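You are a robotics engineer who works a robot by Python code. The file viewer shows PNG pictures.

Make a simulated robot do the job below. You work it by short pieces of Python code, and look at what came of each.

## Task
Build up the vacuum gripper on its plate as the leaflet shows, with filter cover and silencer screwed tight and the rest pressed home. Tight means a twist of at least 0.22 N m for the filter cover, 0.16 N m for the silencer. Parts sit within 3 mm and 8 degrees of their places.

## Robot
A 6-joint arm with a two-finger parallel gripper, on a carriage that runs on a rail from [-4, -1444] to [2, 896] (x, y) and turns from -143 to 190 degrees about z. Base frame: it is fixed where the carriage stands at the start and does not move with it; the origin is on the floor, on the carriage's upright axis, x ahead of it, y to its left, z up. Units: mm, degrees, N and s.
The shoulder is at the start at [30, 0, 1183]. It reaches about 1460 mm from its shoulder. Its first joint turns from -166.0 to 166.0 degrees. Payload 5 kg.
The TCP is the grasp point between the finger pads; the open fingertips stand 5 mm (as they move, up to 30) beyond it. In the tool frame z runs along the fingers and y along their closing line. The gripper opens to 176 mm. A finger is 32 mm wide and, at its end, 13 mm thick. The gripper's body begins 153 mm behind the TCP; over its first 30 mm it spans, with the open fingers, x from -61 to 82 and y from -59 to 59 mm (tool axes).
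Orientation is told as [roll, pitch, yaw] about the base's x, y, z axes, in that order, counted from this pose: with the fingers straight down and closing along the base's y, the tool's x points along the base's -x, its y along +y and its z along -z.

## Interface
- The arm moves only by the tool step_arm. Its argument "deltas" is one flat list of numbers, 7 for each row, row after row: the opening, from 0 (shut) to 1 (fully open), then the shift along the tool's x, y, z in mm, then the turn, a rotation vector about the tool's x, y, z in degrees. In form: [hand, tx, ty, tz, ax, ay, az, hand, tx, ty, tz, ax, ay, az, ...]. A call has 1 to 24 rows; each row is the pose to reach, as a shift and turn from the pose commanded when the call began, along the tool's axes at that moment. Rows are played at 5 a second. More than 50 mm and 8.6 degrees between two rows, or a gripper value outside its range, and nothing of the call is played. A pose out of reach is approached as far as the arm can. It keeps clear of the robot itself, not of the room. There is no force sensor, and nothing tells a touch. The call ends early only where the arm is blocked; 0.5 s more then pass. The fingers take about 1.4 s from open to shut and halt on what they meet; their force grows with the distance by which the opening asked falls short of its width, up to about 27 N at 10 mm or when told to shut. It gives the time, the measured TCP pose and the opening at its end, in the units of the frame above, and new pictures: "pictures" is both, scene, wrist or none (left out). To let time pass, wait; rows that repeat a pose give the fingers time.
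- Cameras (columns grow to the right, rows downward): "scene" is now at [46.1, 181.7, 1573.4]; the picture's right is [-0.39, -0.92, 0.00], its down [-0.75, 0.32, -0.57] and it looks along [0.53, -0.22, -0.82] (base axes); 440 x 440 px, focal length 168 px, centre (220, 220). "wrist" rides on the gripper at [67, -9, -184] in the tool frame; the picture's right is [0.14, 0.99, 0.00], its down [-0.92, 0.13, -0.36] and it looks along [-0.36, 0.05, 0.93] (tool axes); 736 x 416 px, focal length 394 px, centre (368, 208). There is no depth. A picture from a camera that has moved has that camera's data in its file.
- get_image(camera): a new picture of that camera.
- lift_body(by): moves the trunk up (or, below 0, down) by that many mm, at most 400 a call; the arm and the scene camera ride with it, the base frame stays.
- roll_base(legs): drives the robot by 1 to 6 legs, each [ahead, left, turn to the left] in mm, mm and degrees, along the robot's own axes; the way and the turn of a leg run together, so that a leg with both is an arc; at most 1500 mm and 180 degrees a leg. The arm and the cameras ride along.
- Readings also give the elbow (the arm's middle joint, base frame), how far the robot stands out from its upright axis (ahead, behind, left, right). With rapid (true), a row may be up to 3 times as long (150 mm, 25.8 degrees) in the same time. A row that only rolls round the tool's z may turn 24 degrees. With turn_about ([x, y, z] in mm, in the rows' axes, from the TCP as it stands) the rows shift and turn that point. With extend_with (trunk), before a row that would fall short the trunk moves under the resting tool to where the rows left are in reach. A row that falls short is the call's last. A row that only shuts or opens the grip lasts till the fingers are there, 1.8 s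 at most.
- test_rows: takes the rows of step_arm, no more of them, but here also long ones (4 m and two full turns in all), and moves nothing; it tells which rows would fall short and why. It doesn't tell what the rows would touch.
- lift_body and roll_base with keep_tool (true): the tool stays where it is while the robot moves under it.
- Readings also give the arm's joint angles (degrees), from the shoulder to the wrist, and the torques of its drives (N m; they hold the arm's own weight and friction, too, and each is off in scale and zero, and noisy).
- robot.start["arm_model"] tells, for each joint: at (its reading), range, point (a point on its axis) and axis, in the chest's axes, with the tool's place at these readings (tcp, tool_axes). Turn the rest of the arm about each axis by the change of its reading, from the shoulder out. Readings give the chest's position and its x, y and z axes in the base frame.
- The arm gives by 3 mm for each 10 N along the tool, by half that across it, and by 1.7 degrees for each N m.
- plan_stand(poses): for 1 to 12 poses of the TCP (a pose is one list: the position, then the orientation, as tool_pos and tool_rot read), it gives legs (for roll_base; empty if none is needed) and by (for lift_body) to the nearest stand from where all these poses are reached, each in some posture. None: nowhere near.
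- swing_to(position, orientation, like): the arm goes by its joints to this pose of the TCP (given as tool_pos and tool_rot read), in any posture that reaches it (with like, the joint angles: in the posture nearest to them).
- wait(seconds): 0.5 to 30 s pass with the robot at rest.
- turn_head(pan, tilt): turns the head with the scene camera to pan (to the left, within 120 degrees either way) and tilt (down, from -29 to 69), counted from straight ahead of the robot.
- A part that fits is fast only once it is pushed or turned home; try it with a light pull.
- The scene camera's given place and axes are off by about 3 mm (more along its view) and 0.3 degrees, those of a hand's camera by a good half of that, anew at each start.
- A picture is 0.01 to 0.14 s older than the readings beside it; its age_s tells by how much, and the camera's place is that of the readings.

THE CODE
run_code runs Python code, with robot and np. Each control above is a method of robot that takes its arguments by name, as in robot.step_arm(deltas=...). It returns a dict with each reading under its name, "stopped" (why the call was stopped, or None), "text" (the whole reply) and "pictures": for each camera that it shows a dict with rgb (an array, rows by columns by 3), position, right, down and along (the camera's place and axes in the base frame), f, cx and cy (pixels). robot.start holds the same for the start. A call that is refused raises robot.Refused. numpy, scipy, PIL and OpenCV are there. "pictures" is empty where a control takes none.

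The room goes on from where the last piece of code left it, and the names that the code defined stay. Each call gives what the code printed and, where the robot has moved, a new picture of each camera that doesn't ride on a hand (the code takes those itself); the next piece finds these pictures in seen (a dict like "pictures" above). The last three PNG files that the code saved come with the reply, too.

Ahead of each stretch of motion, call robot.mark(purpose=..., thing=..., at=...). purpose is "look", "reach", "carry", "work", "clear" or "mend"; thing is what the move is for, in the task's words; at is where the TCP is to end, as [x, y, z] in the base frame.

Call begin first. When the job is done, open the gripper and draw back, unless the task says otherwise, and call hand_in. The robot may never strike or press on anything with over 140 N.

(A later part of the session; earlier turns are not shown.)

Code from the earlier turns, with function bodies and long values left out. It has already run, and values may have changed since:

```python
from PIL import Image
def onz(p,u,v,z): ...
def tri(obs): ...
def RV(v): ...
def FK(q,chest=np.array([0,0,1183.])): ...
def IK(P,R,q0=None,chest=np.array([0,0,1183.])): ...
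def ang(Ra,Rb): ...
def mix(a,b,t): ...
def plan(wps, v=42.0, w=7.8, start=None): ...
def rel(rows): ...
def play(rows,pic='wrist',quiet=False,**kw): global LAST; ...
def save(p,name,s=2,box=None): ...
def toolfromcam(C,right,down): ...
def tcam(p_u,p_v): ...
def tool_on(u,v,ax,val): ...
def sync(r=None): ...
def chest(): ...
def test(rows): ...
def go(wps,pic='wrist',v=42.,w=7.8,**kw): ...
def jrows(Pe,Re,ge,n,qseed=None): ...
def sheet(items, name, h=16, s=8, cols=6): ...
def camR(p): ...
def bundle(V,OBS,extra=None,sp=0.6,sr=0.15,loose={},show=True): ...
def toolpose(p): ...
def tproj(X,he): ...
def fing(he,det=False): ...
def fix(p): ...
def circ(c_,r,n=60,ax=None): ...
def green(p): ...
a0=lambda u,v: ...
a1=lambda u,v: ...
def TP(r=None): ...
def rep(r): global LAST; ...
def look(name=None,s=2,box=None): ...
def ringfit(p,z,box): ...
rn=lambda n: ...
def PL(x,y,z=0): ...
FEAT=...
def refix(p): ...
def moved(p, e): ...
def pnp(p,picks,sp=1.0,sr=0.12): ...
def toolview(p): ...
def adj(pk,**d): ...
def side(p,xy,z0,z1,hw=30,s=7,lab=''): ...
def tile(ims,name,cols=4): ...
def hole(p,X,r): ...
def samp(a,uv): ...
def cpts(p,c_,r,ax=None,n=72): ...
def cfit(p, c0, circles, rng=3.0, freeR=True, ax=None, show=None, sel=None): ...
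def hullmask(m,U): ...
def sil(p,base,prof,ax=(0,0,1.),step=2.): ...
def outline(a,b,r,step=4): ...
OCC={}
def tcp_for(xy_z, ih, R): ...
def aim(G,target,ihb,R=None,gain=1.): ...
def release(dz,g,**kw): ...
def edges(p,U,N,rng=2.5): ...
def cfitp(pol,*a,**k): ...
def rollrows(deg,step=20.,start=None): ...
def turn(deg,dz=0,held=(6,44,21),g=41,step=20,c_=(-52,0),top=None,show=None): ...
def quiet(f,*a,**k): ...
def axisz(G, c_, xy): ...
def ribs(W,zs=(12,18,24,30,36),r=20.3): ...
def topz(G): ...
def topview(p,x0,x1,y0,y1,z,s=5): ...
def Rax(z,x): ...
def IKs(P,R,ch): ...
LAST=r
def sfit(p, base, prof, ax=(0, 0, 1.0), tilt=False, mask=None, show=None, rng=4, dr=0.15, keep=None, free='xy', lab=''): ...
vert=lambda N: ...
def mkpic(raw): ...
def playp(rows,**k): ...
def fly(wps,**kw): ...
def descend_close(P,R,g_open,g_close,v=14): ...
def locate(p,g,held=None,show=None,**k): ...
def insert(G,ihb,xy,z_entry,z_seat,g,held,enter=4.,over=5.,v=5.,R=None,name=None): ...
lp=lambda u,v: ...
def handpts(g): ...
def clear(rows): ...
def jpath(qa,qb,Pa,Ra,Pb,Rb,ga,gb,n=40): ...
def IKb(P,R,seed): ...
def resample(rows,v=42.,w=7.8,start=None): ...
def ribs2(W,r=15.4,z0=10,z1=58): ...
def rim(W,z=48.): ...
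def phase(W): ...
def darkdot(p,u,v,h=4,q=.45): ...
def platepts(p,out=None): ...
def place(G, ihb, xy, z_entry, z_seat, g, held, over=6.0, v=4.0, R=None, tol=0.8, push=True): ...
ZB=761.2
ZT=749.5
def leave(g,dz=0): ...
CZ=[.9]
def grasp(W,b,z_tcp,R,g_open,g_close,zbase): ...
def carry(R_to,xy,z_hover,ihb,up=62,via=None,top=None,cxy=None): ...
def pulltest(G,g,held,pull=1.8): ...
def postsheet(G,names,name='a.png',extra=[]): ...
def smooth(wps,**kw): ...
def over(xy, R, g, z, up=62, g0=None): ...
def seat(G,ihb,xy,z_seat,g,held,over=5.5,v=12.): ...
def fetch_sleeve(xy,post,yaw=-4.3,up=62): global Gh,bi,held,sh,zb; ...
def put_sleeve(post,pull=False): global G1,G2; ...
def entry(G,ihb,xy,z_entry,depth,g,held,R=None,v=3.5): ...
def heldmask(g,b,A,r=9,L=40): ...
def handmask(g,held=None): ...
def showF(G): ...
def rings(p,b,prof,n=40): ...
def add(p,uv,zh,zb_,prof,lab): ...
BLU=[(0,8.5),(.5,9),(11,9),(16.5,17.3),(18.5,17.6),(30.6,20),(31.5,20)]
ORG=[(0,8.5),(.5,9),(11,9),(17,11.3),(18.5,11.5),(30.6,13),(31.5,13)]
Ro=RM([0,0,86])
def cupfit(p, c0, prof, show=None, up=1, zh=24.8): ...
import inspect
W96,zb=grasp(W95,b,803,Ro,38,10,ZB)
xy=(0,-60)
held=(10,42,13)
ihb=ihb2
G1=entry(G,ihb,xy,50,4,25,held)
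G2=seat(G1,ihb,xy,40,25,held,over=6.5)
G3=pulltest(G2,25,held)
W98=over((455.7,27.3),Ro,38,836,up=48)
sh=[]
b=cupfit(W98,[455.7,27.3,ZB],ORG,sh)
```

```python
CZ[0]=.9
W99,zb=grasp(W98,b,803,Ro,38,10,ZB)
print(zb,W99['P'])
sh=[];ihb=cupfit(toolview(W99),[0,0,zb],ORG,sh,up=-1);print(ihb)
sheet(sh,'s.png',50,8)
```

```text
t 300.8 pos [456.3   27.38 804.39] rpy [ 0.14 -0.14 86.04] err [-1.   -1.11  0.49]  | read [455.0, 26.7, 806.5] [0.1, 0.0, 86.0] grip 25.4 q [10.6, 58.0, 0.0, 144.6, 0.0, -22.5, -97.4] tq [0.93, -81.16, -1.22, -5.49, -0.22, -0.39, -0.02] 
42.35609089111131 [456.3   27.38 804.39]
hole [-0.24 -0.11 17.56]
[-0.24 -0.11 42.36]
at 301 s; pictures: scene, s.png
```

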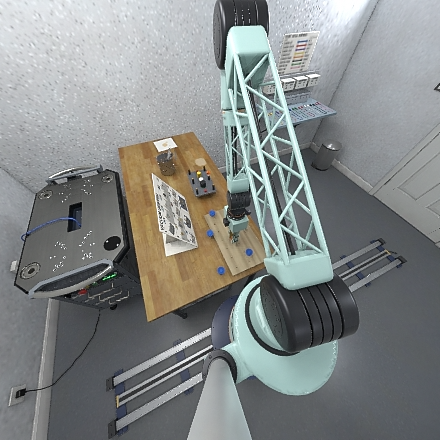

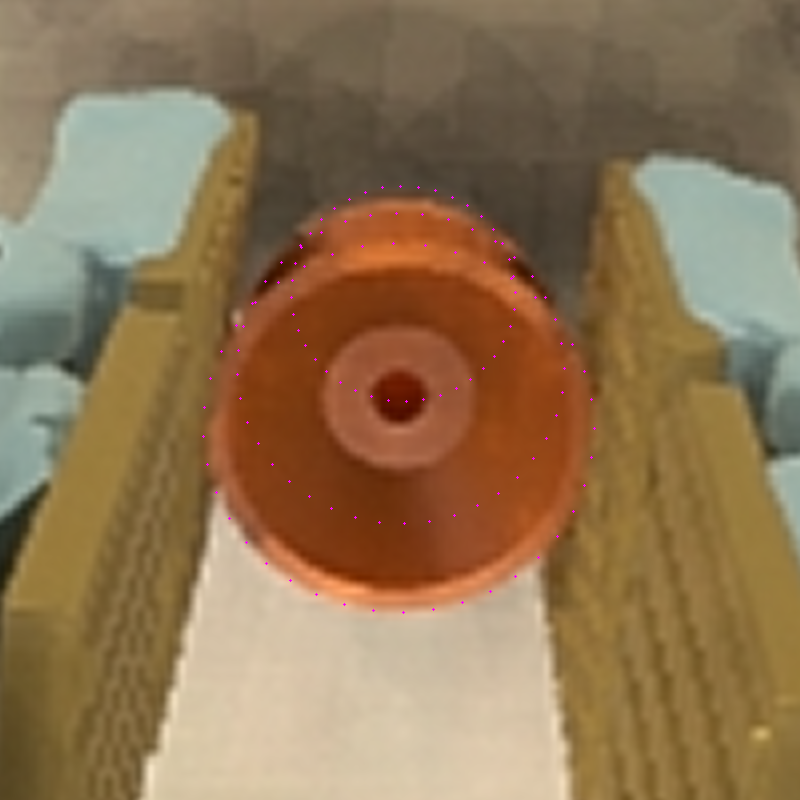

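```python
def fly(wps,**kw):
    rows=smooth(wps,**kw);c=clear(rows);print('clear',c)
    if c[0]<12: raise RuntimeError('too near the leaflet')
    if not test(rows): raise RuntimeError('not in reach')
    return playp(rows)
xy=(0,60);CZ[0]=0.
robot.mark(purpose='carry',thing='orange suction cup',at=list(map(float,tcp_for(PL(*xy,40),ihb,Ro))))
W100=carry(Ro,xy,58,ihb,up=62,top=925)
sh=[];ihb=cupfit(toolview(W100),[0,0,zb],ORG,sh,up=-1)
G=locate(W100,25,held,show='loc.png');sheet(sh,'s.png',50,8)
print(PL(*xy,50)-(G['P']+G['R']@ihb))
```

```text
clear (np.float64(144.2), np.float64(801.9))
t 304.4 pos [984.02  87.5  900.62] rpy [ 0.03 -0.19 85.98] err [-0.59 -4.    0.77]  | read [984.1, 89.5, 902.0] [0.0, 0.1, 86.0] grip 25.4 q [0.7, 62.5, 0.0, 73.9, 0.1, 43.7, -87.5] tq [0.58, -117.25, -1.28, -27.59, -0.28, -0.37, 0.01] 
hole [-0.07 -0.14 17.56]
locate [ 0.12  0.03 -0.03 -0.02  0.05  0.  ] n 302 mad 0.16 TCP [983.79  88.79 900.37] rpy [ 0.17 -0.16 85.91] corr [ 0.82  2.72 -0.51]
   shift from reading [-0.23  1.29 -0.26]
[-0.27  1.47 -8.51]
at 304 s; pictures: scene, loc.png, s.png
```

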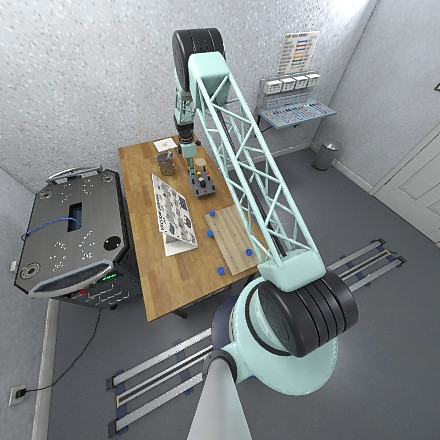

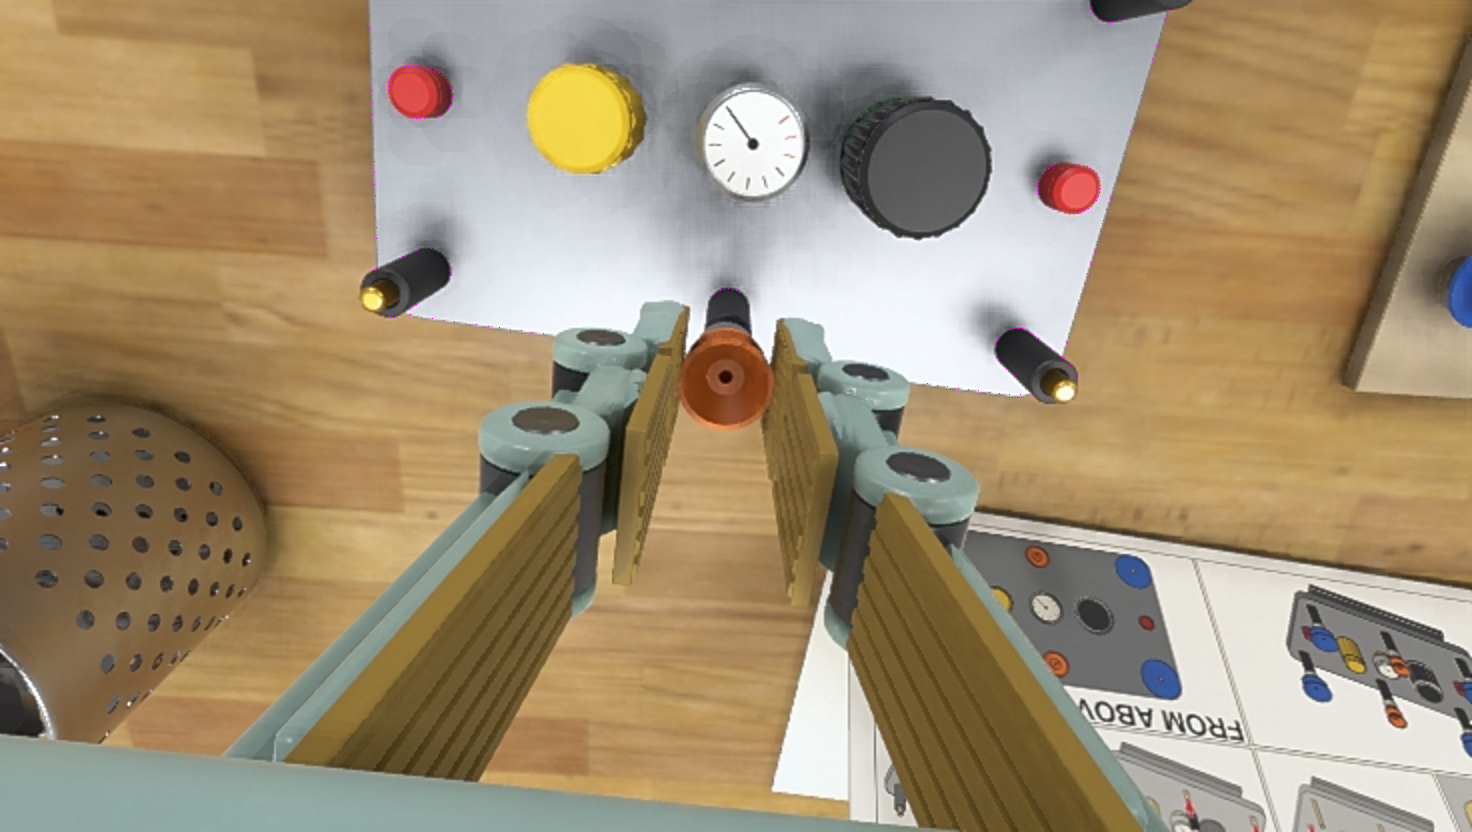

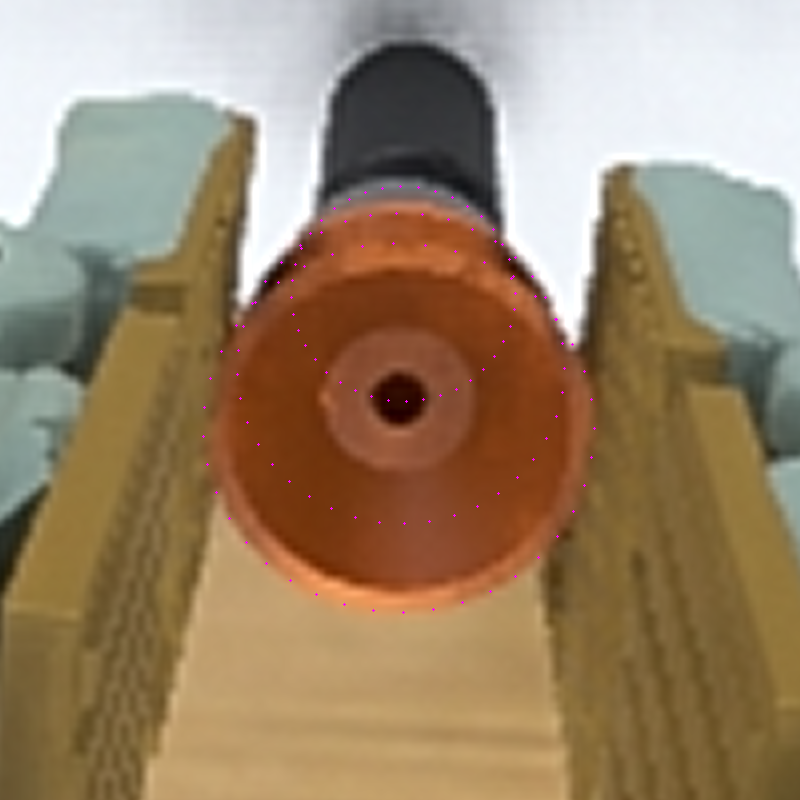

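```python
def fitcup(G,ihb,xy,g,held,prof,name,R):
    G1=entry(G,ihb,xy,50,4,g,held)
    left=PL(*xy,46)-(G1['P']+G1['R']@ihb);sh=[];i1=cupfit(toolview(G1),ihb,prof,sh,up=-1)
    if G1['give']>1.6 or np.linalg.norm(left[:2])>1.2 or np.linalg.norm(i1-ihb)>.6:
        sheet(sh,'s.png',50,8);print('NOT IN');return G1,False
    robot.mark(purpose='work',thing=name,at=list(map(float,tcp_for(PL(*xy,40),ihb,R))))
    G2=seat(G1,ihb,xy,40,g,held,over=6.5);i2=cupfit(toolview(G2),ihb,prof,sh,up=-1)
    if abs(G2['left'][2])>1.2 or np.linalg.norm(i2-ihb)>.6:
        sheet(sh,'s.png',50,8);print('NOT HOME');return G2,False
    G3=pulltest(G2,g,held);i3=cupfit(toolview(G3),ihb,prof,sh,up=-1);sheet(sh,'s.png',50,4)
    return G3,abs(G3['P'][2]-G2['P'][2])<.5
G3,ok=fitcup(G,ihb,xy,25,held,ORG,'orange suction cup',Ro);print(ok)
```

```text
off [-0.27  1.47 -8.51]
t 305.4 pos [984.05  90.6  887.23] rpy [ 0.22 -0.08 85.92] err [-0.44 -1.8  -0.12]  | read [983.7, 90.5, 888.3] [0.2, 0.0, 85.9] grip 25.4 q [0.5, 63.4, 0.0, 73.5, 0.0, 43.3, -87.3] tq [0.05, -118.93, -1.53, -27.64, -0.05, -0.59, -0.02] 
locate [ 0.12  0.03 -0.02 -0.01  0.05  0.01] n 299 mad 0.15 TCP [983.68  90.79 887.52] rpy [ 0.37 -0.02 85.91] corr [ 0.81  1.62 -0.17]
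   shift from reading [-0.37  0.19  0.29]
entry give -0.18 left [-0.01 -0.45  0.34]
hole [-0.05 -0.14 17.56]
t 306.4 pos [984.96  90.15 881.69] rpy [ 0.03 -0.08 85.93] err [ 0.47 -2.26  6.6 ]  | read [983.8, 91.2, 883.1] [0.1, -0.1, 85.9] grip 25.4 q [0.6, 63.8, 0.0, 73.3, 0.1, 43.0, -87.4] tq [0.12, -97.23, -1.41, -24.35, -0.07, -1.29, -0.05] 
locate [ 0.17  0.   -0.02 -0.    0.08  0.01] n 298 mad 0.15 TCP [983.77  90.39 882.02] rpy [ 0.26 -0.05 85.89] corr [ 0.72  2.02 -6.93]
   shift from reading [-1.19  0.24  0.33]
seat: left [-0.18 -0.06 -0.17] give 6.67
hole [-0.13 -0.06 17.56]
t 307.0 pos [984.9   90.17 881.66] rpy [-0.02 -0.06 85.94] err [ 0.41 -2.24 -1.9 ]  | read [983.8, 91.2, 883.1] [0.1, 0.0, 86.0] grip 25.4 q [0.6, 63.7, 0.0, 73.6, 0.0, 42.8, -87.4] tq [0.55, -121.08, -1.73, -27.77, 0.13, -0.22, -0.04] 
locate [ 0.14  0.02 -0.01 -0.01  0.07  0.01] n 302 mad 0.15 TCP [983.82  90.42 882.02] rpy [ 0.17 -0.01 85.92] corr [0.67 1.98 1.53]
   shift from reading [-1.09  0.26  0.36]
PULL: rose 0.00 of 1.8
hole [-0.16 -0.05 17.56]
True
at 307 s; pictures: scene, s.png
```

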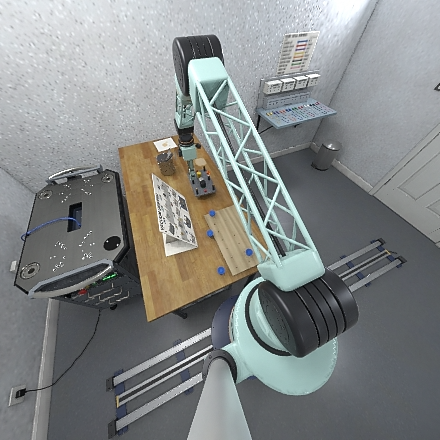

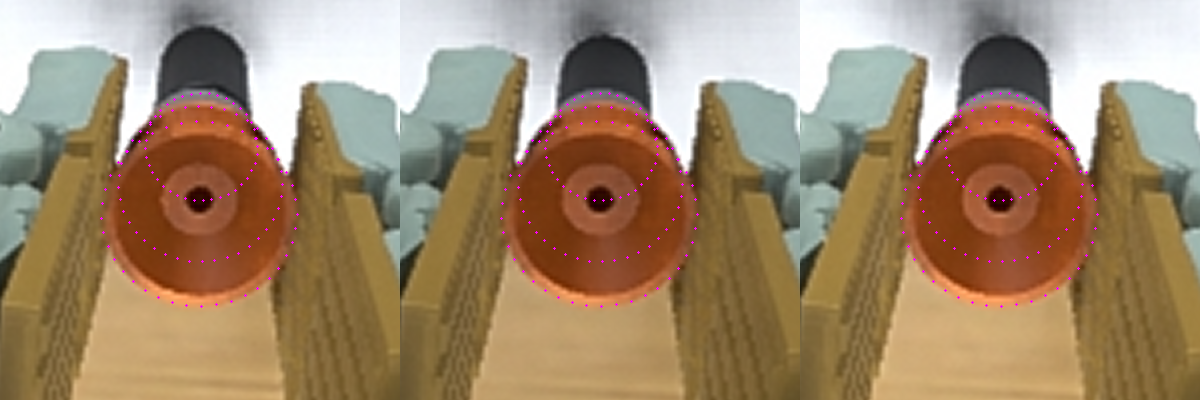

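```python
OCC['cML']=((0,60),[(40,9),(51,9),(57,11.5),(71.5,13)])
a=np.array(Image.fromarray(W98['rgb']).crop((0,160,180,260)).resize((1080,600),Image.BICUBIC))
b_=np.array(Image.fromarray(W98['rgb']).crop((480,70,660,170)).resize((1080,600),Image.BICUBIC))
Image.fromarray(np.vstack([a,b_])).save('s.png')
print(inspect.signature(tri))
for nm,(u,v) in dict(a=(283,447),b=(107,436),c=(1025,268),d=(1213,281),e=(46,201)).items():
    print(nm,[onz(W98,u/2,v/2,z).round(1) for z in (770,775)])
```

```text
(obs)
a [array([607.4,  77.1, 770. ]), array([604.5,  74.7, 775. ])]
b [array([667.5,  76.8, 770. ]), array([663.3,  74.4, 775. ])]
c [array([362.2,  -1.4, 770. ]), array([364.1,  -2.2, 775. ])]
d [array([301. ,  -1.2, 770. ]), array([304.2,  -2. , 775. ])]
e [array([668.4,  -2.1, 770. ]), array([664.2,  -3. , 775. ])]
at 307 s; pictures: s.png
```

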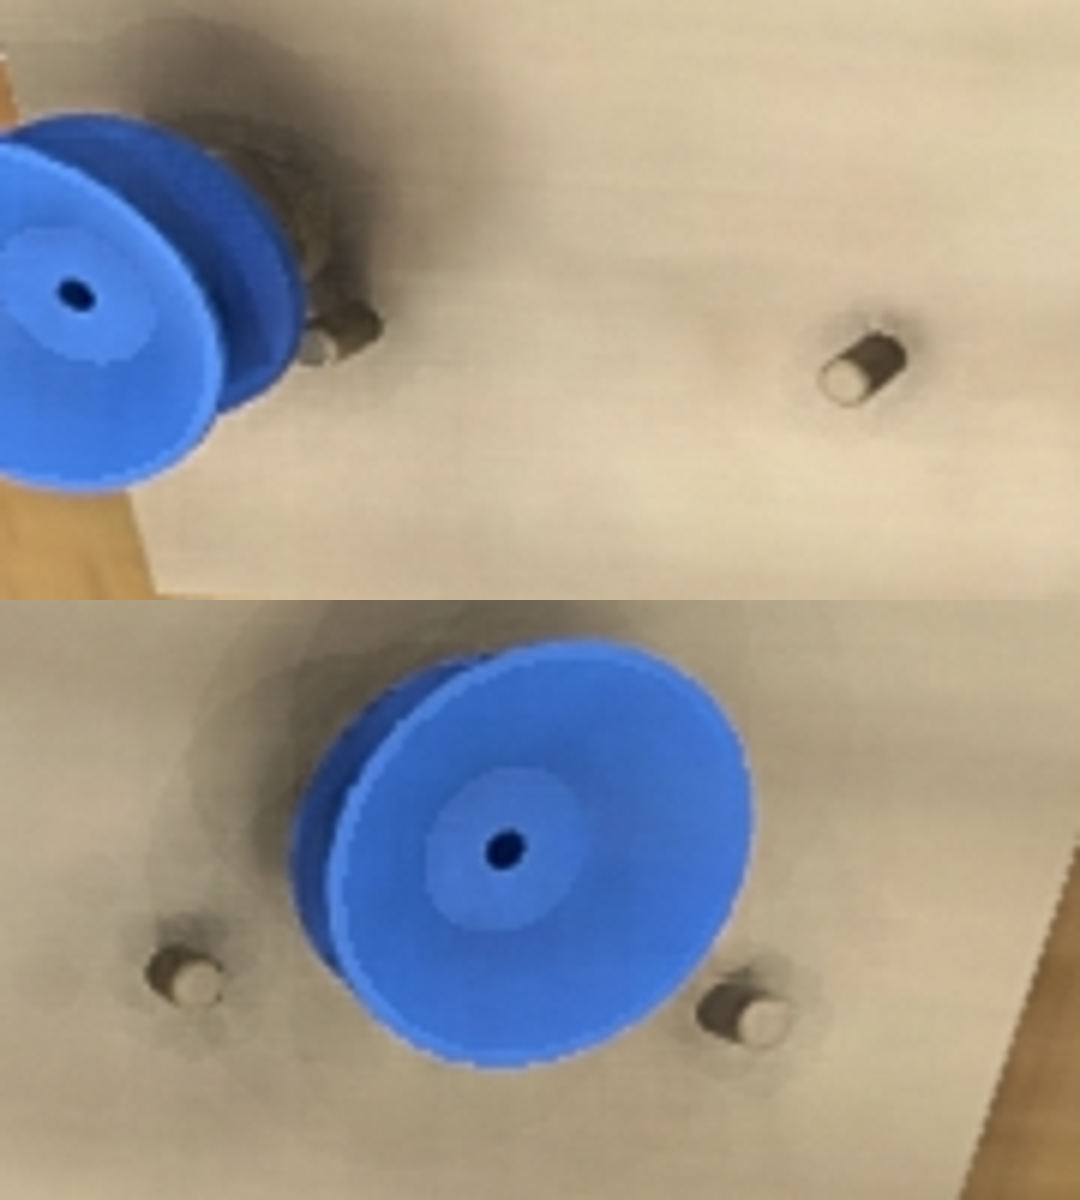

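```python
robot.mark(purpose='clear',thing='orange suction cup',at=list(map(float,G3['P'])))
leave(38,-1.8)
robot.mark(purpose='reach',thing='blue suction cup',at=[680,67,803])
CZ[0]=.6
W101=over((680.2,66.7),Ro,54,836,up=48)
sh=[];b=cupfit(W101,[680.2,66.7,ZB],BLU,sh);sheet(sh,'s.png',50,8);save(W101,'w.png')
```

```text
clear (np.float64(126.8), np.float64(808.6))
t 310.4 pos [679.45  67.23 836.95] rpy [-0.03 -0.05 85.99] err [-1.95 -0.77  0.35]  | read [679.3, 66.9, 836.7] [0.1, 0.1, 86.0] grip 53.5 q [3.2, 53.6, 0.0, 119.4, -0.1, 7.1, -89.8] tq [0.74, -92.18, -1.25, -16.5, -0.31, -0.58, 0.02] 
hole [680.14  66.46 786.  ]
at 310 s; pictures: scene, s.png, w.png
```

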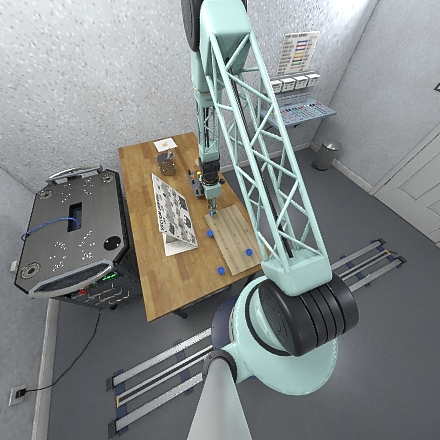

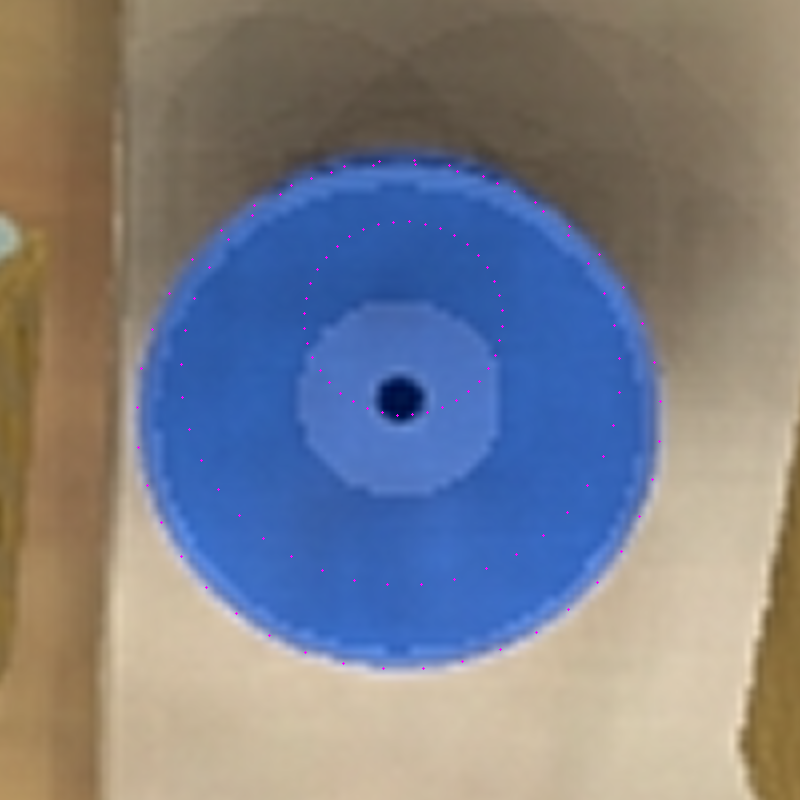

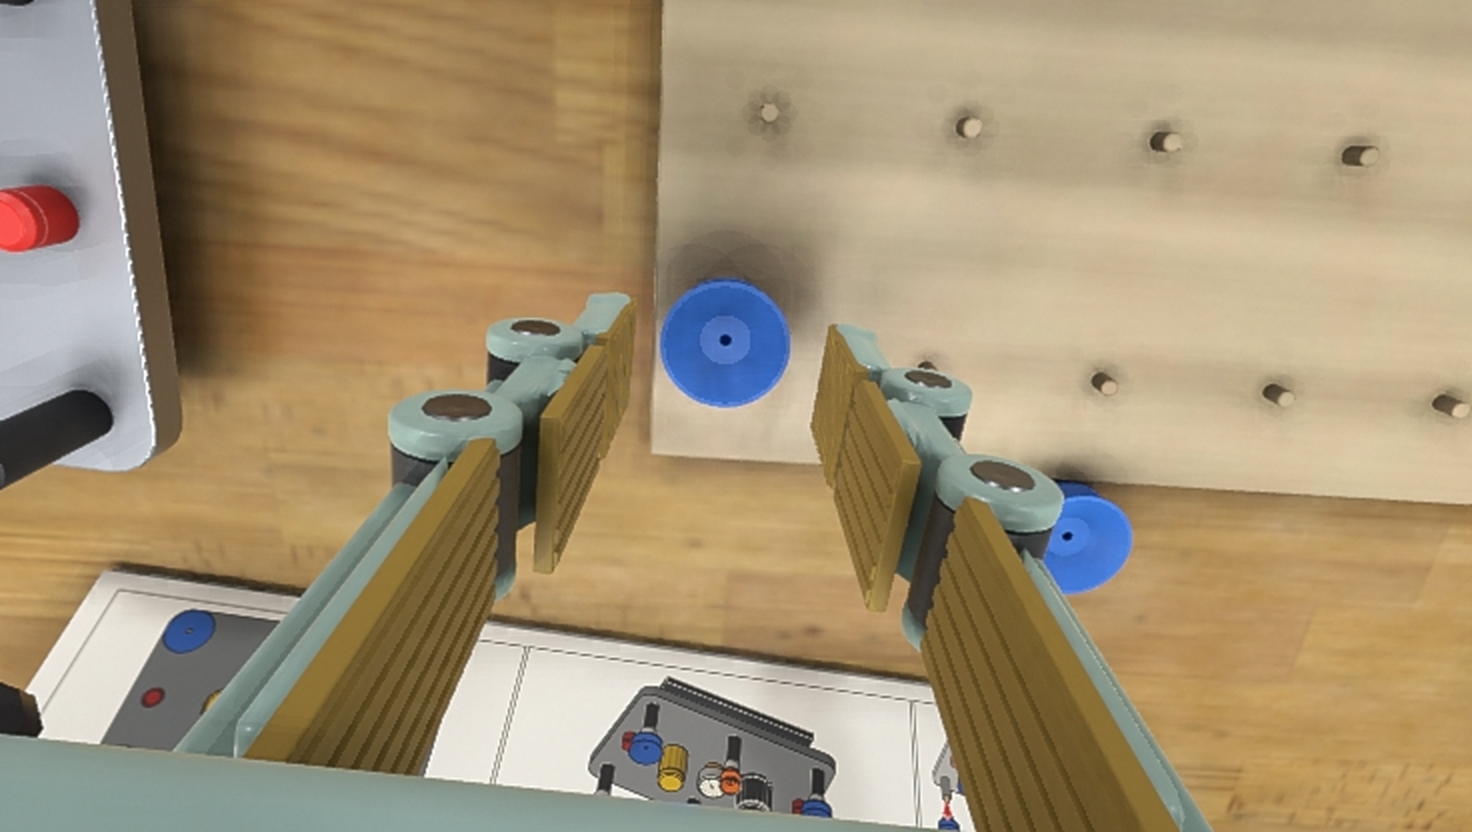

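```python
W102,zb=grasp(W101,b,803,Ro,54,24,ZB)
print(zb,W102['P'])
sh=[];ihb=cupfit(toolview(W102),[0,0,zb],BLU,sh,up=-1);print(ihb)
sheet(sh,'s.png',50,8)
for f in ('FR','FL'):
    P=tcp_for(PL(*FEAT[f][:2],58),ihb,Ro)
    print(f,P,[np.round(IK(np.r_[P[:2],z],Ro,np.array(LAST['joints'] if 'joints' in LAST else [3,55,0,118,0,7,-90]))[0],1) if False else None for z in (870,930)])
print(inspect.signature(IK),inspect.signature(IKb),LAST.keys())
```

```text
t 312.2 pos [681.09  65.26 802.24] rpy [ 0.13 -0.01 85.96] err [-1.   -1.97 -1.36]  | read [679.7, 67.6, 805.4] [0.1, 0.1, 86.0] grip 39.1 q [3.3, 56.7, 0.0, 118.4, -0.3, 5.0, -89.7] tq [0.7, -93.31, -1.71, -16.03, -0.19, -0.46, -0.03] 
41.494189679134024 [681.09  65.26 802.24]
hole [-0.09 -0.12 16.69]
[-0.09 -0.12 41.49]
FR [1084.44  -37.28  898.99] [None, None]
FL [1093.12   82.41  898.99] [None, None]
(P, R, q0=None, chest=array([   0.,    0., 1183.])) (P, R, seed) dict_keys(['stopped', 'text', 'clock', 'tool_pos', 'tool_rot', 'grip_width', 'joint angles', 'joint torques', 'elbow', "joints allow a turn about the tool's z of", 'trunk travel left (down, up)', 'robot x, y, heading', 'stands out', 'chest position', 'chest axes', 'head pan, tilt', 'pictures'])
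at 312 s; pictures: scene, s.png
```

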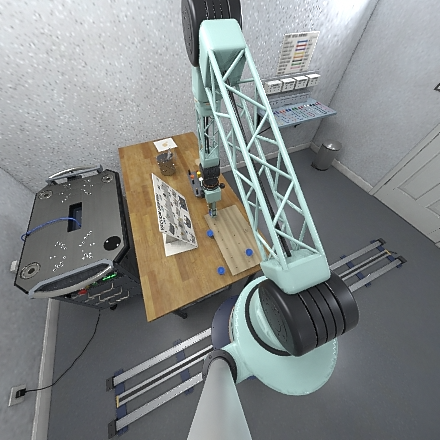

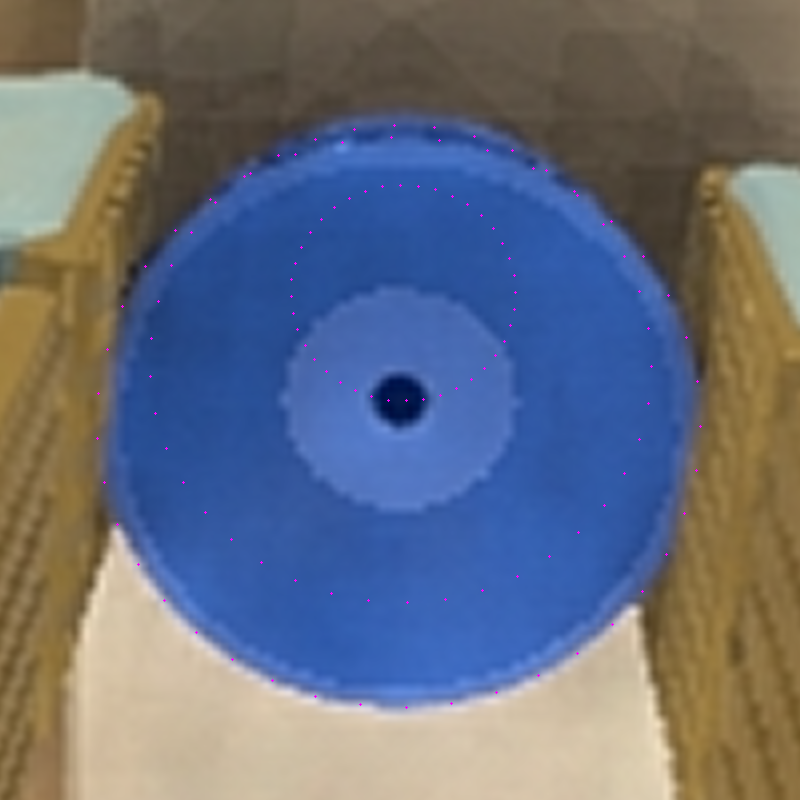

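```python
zb=42.;ihb=cupfit(toolview(W102),[0,0,zb],BLU,None,up=-1)
xy=(110,-60);CZ[0]=-.3;held=(10,42,20)
robot.mark(purpose='carry',thing='blue suction cup',at=list(map(float,tcp_for(PL(*xy,40),ihb,Ro))))
W103=carry(Ro,xy,58,ihb,up=70,top=928,cxy=(1.2,1.6))
sh=[];ihb=cupfit(toolview(W103),[0,0,zb],BLU,sh,up=-1)
G=locate(W103,39,held,show='loc.png');sheet(sh,'s.png',50,8)
print(PL(*xy,50)-(G['P']+G['R']@ihb))
```

```text
hole [-0.26 -0.11 17.2 ]
clear (np.float64(137.2), np.float64(801.1))
t 315.5 pos [1084.05  -36.89  899.3 ] rpy [-0.05 -0.01 85.89] err [-1.6  -1.04  0.1 ]  | read [1083.1, -35.7, 901.7] [0.1, 0.0, 86.0] grip 39.1 q [7.3, 73.0, 0.0, 47.0, -0.1, 60.1, -94.0] tq [0.89, -128.41, -1.36, -31.31, -0.28, -0.48, 0.0] 
hole [-0.23 -0.09 17.2 ]
locate [ 0.18  0.07 -0.21 -0.01  0.08  0.02] n 374 mad 0.16 TCP [1083.35  -36.35  899.73] rpy [ 0.22  0.04 85.98] corr [ 2.3   0.49 -0.53]
   shift from reading [-0.7   0.54  0.43]
[ 1.28 -1.07 -8.23]
at 315 s; pictures: scene, loc.png, s.png
```

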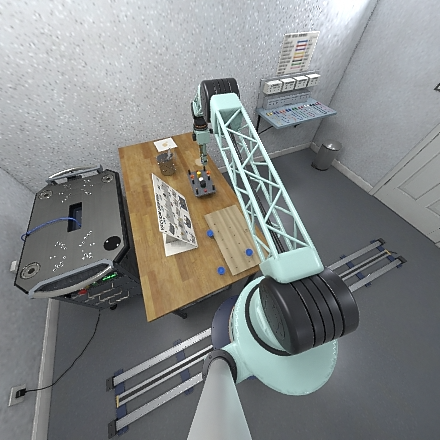

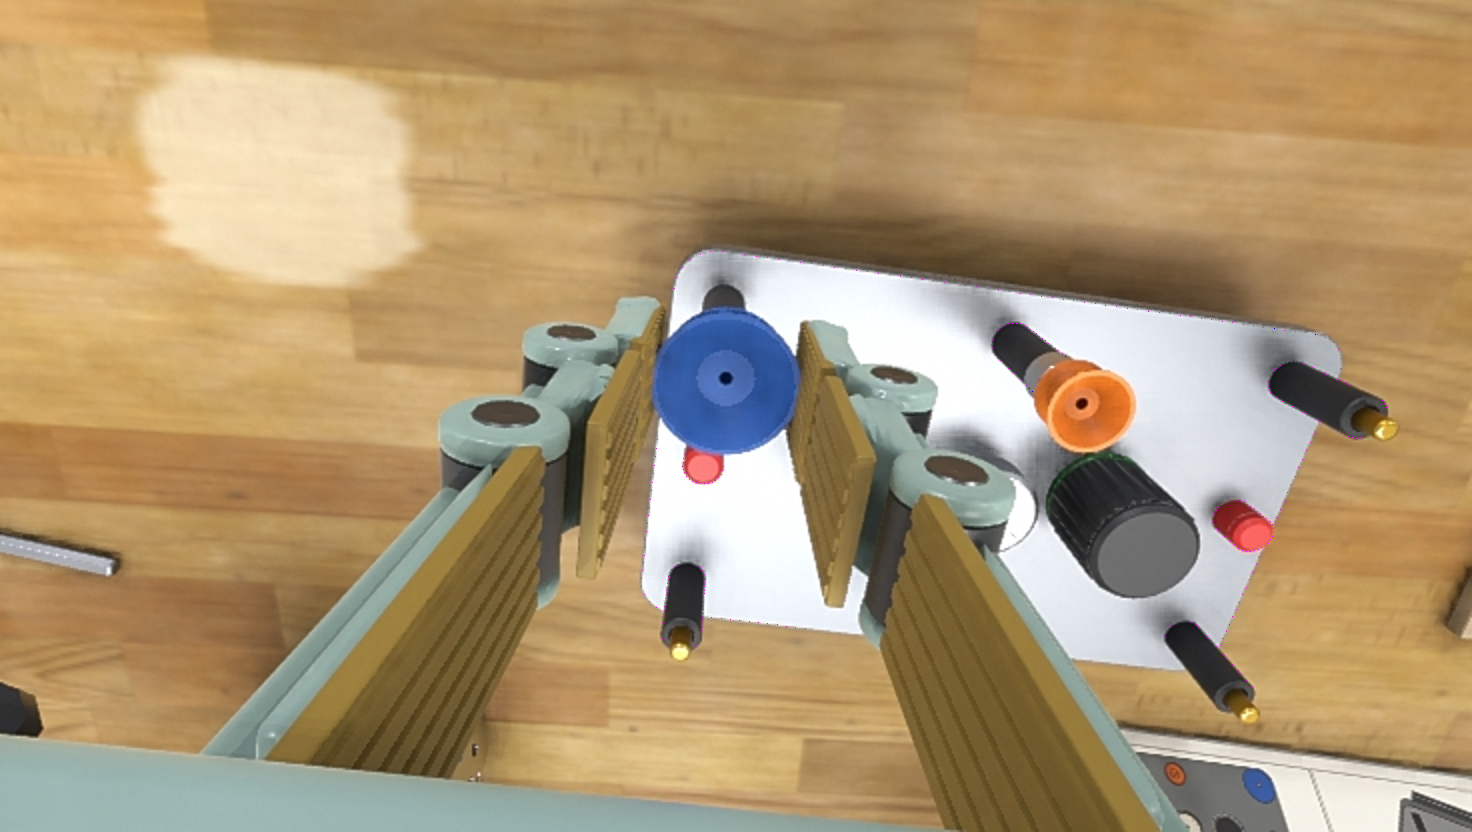

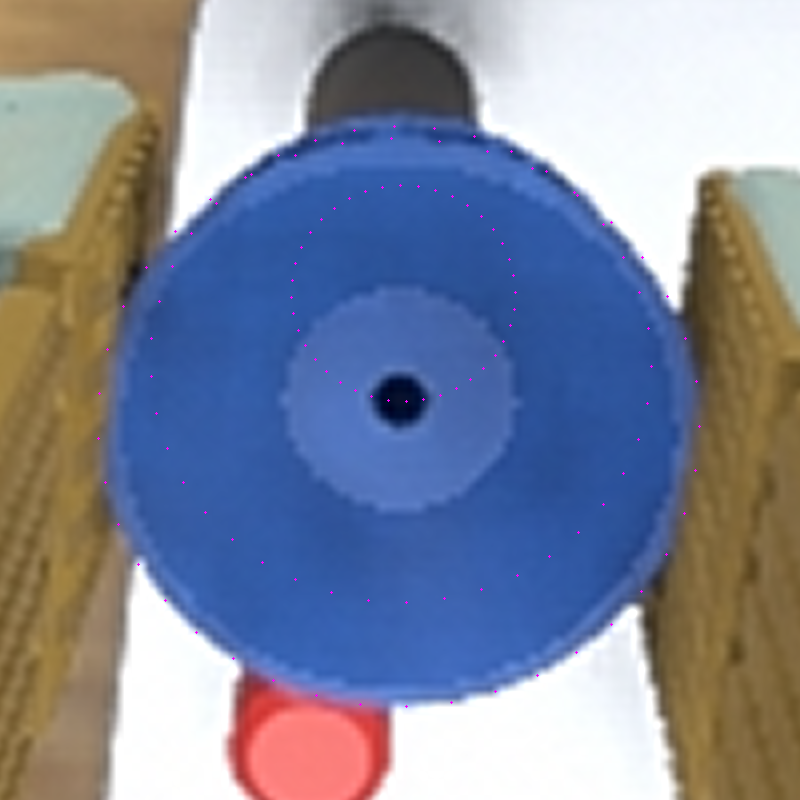

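```python
G3,ok=fitcup(G,ihb,xy,39,held,BLU,'blue suction cup',Ro);print(ok)
```

```text
off [ 1.28 -1.07 -8.23]
t 316.6 pos [1085.52  -37.94  884.73] rpy [ 0.08 -0.01 85.89] err [-0.96 -1.34 -2.24]  | read [1084.7, -38.3, 886.9] [0.2, -0.1, 86.0] grip 39.1 q [7.3, 74.1, 0.0, 46.1, 0.0, 60.0, -94.1] tq [0.69, -130.25, -1.47, -31.76, -0.21, -0.51, -0.08] 
locate [ 0.12  0.07 -0.13 -0.01  0.05  0.02] n 401 mad 0.16 TCP [1084.75  -37.17  886.2 ] rpy [ 0.3   0.01 85.97] corr [1.73 0.57 0.76]
   shift from reading [-0.77  0.77  1.47]
entry give -1.23 left [-0.07 -0.26  1.3 ]
hole [-0.23 -0.1  17.2 ]
t 317.6 pos [1084.83  -37.74  882.24] rpy [ 0.18 -0.01 85.94] err [-1.65 -1.15  7.09]  | read [1083.6, -37.2, 882.2] [0.2, -0.1, 86.0] grip 39.1 q [7.3, 74.6, 0.0, 45.6, 0.0, 60.1, -94.1] tq [0.74, -111.32, -1.54, -28.05, -0.37, -1.61, 0.01] 
locate [ 0.11  0.05 -0.21  0.    0.06  0.02] n 409 mad 0.15 TCP [1084.63  -36.94  881.29] rpy [ 0.37  0.02 85.99] corr [ 1.85  0.34 -6.14]
   shift from reading [-0.21  0.81 -0.95]
seat: left [ 0.11 -0.5   0.21] give 6.29
hole [-0.24 -0.08 17.2 ]
t 318.2 pos [1084.9   -37.72  882.25] rpy [ 0.25 -0.01 85.95] err [-1.58 -1.13 -0.98]  | read [1083.6, -37.2, 882.2] [0.3, 0.0, 86.0] grip 39.1 q [7.3, 74.5, 0.0, 45.7, 0.0, 60.1, -94.1] tq [1.59, -134.01, -1.56, -32.72, -0.25, -1.39, -0.03] 
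locate [ 0.08  0.04 -0.17  0.    0.05  0.01] n 410 mad 0.15 TCP [1084.65  -36.95  881.21] rpy [ 0.4   0.01 85.99] corr [1.83 0.35 2.03]
   shift from reading [-0.25  0.78 -1.05]
PULL: rose -0.08 of 1.8
hole [-0.25 -0.08 17.2 ]
True
at 318 s; pictures: scene, s.png
```

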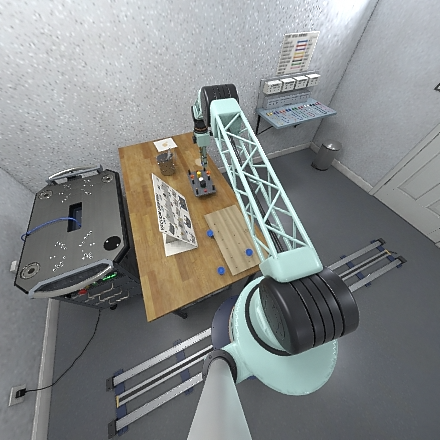

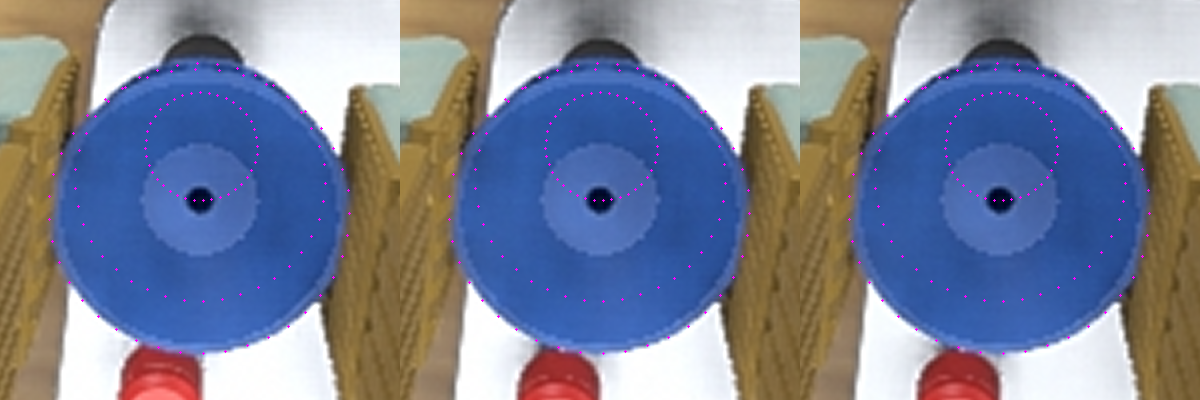

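```python
BP=[(40,9),(51,9),(56.5,17.5),(71.5,20)]
OCC['cFR']=((110,-60),BP)
print('board edge',[onz(W101,u/2,v/2,ZB).round(1) for u,v in ((800,463),(1150,484),(1400,499))])
robot.mark(purpose='clear',thing='blue suction cup',at=list(map(float,G3['P'])))
leave(54,-1.8)
robot.mark(purpose='reach',thing='blue suction cup',at=[551,136,793])
CZ[0]=.8
W104=over((551.5,136.5),Ro,54,826,up=48)
sh=[];b=cupfit(W104,[551.5,136.5,ZT],BLU,sh);sheet(sh,'s.png',50,8);save(W104,'w.png')
```

```text
board edge [array([649.8, 118.4, 761.2]), array([519.1, 118.3, 761.2]), array([423.9, 118.3, 761.2])]
clear (np.float64(87.3), np.float64(798.8))
t 322.7 pos [551.69 136.95 826.15] rpy [ 0.01  0.05 85.92] err [-1.01 -0.85 -0.65]  | read [551.0, 136.7, 828.1] [0.1, 0.1, 85.9] grip 53.5 q [-3.5, 53.6, 0.0, 135.2, 0.8, -8.8, -84.0] tq [0.75, -84.95, -1.6, -10.5, 0.0, -0.35, -0.09] 
hole [552.15 136.09 774.3 ]
at 323 s; pictures: scene, s.png, w.png
```

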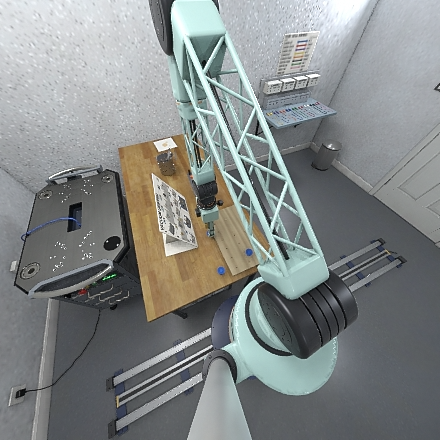

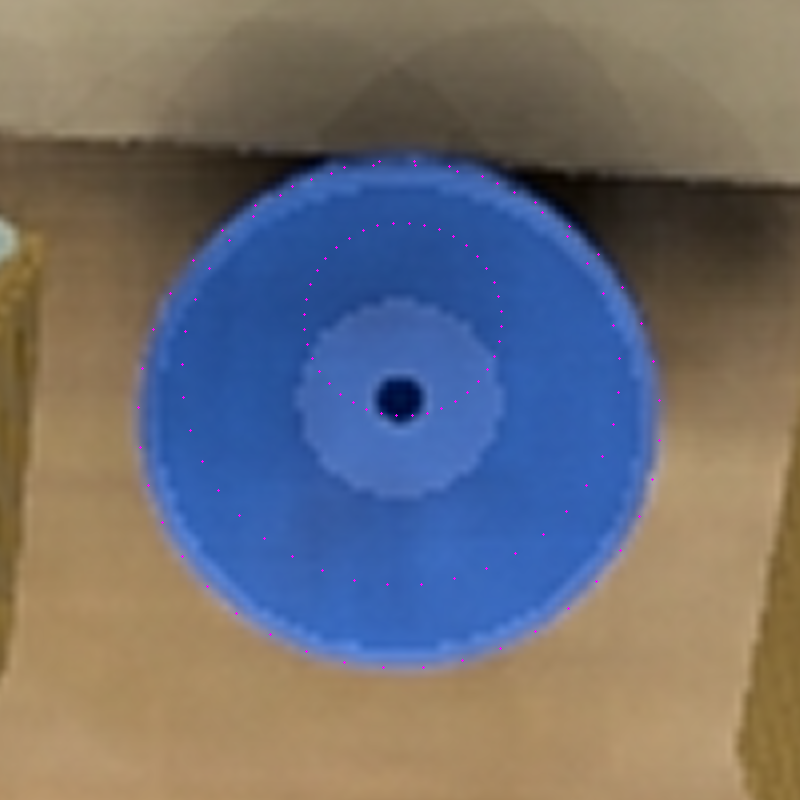

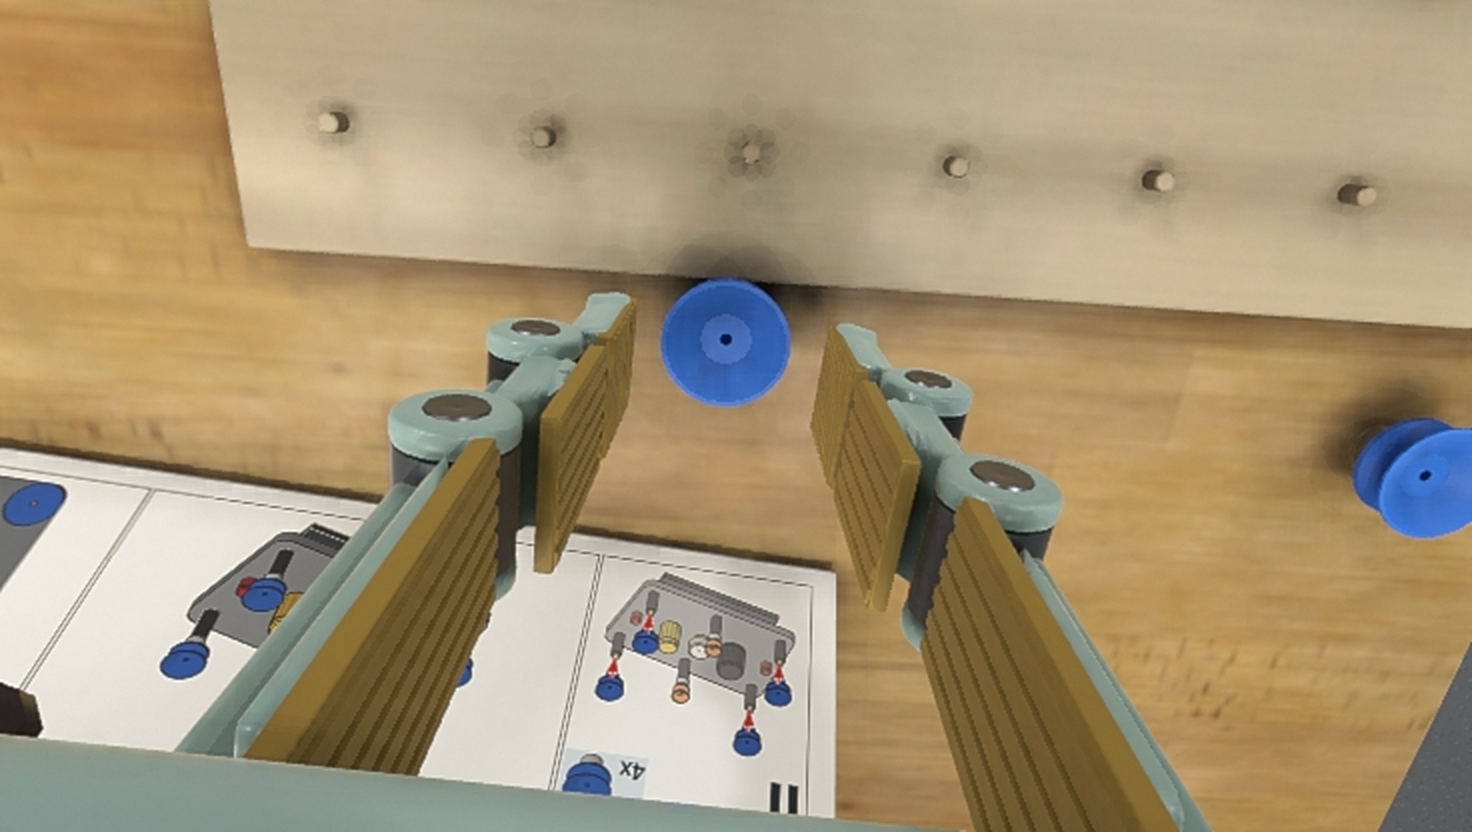

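```python
print('blue4',cupfit(W104,[312.8,169.5,ZT],BLU,None))
W105,zb=grasp(W104,b,793,Ro,54,24,ZT)
print(zb,W105['P'])
sh=[];ihb=cupfit(toolview(W105),[0,0,zb],BLU,sh,up=-1);print(ihb)
sheet(sh,'s.png',50,8)
```

```text
hole [314.22 168.26 774.3 ]
blue4 [314.22 168.26 749.5 ]
t 324.5 pos [552.38 133.78 794.39] rpy [ 0.02  0.01 85.91] err [-0.78 -3.17  0.59]  | read [551.3, 133.7, 795.8] [0.1, 0.1, 85.9] grip 38.1 q [-3.2, 57.1, 0.0, 134.2, 0.4, -11.1, -84.0] tq [0.79, -85.8, -1.09, -10.35, -0.14, -0.53, -0.04] 
44.05796087565329 [552.38 133.78 794.39]
hole [-1.13 -0.06 19.26]
[-1.13 -0.06 44.06]
at 325 s; pictures: scene, s.png
```

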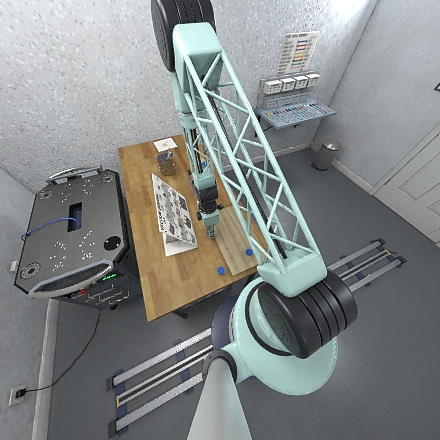

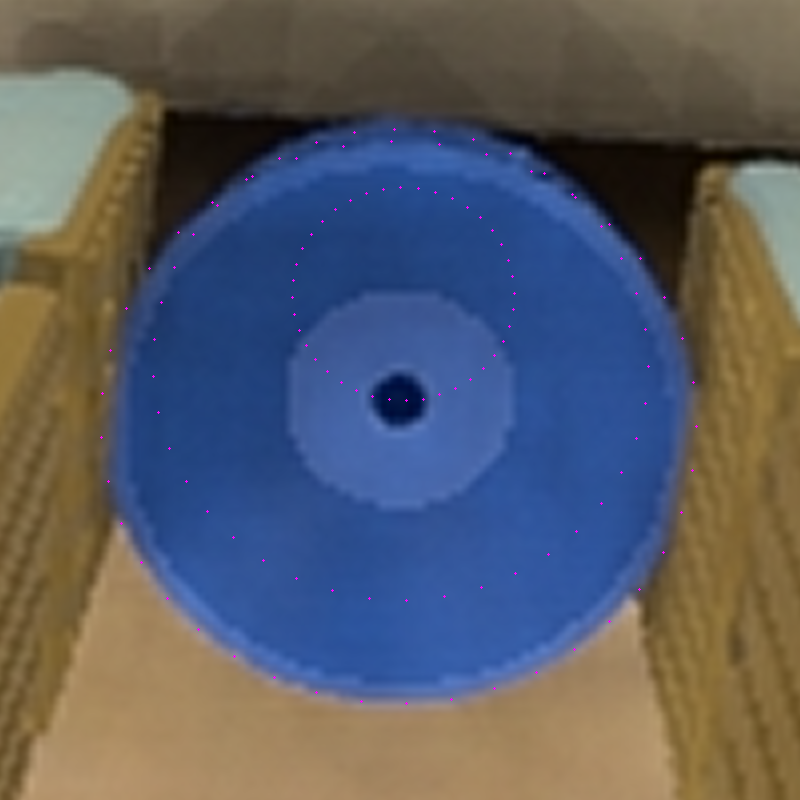

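```python
zb=43.8;ihb=cupfit(toolview(W105),[0,0,zb],BLU,None,up=-1)
xy=(110,60);CZ[0]=.1;held=(12,44,21)
robot.mark(purpose='carry',thing='blue suction cup',at=list(map(float,tcp_for(PL(*xy,40),ihb,Ro))))
W106=carry(Ro,xy,58,ihb,up=70,top=930,cxy=(1.7,1.0))
sh=[];ihb=cupfit(toolview(W106),[0,0,zb],BLU,sh,up=-1)
G=locate(W106,38,held,show='loc.png');sheet(sh,'s.png',50,8)
print(PL(*xy,50)-(G['P']+G['R']@ihb))
```

```text
hole [-1.04 -0.06 19.  ]
clear (np.float64(84.8), np.float64(791.2))
t 328.3 pos [1094.05   81.33  902.24] rpy [ 0.01  0.05 85.97] err [-0.77 -1.12  0.84]  | read [1095.7, 82.6, 903.2] [0.0, 0.1, 85.9] grip 38.1 q [0.9, 72.9, 0.0, 46.9, -0.1, 60.2, -87.6] tq [0.72, -128.05, -1.17, -30.84, -0.24, -0.45, 0.0] 
hole [-1.01 -0.09 19.  ]
locate [ 0.1  -0.02 -0.22  0.01  0.06 -0.  ] n 307 mad 0.18 TCP [1093.85   81.33  902.23] rpy [ 0.16  0.05 85.95] corr [ 0.97  1.12 -0.83]
   shift from reading [-0.2  -0.   -0.01]
[-0.64  0.18 -8.93]
at 328 s; pictures: scene, loc.png, s.png
```

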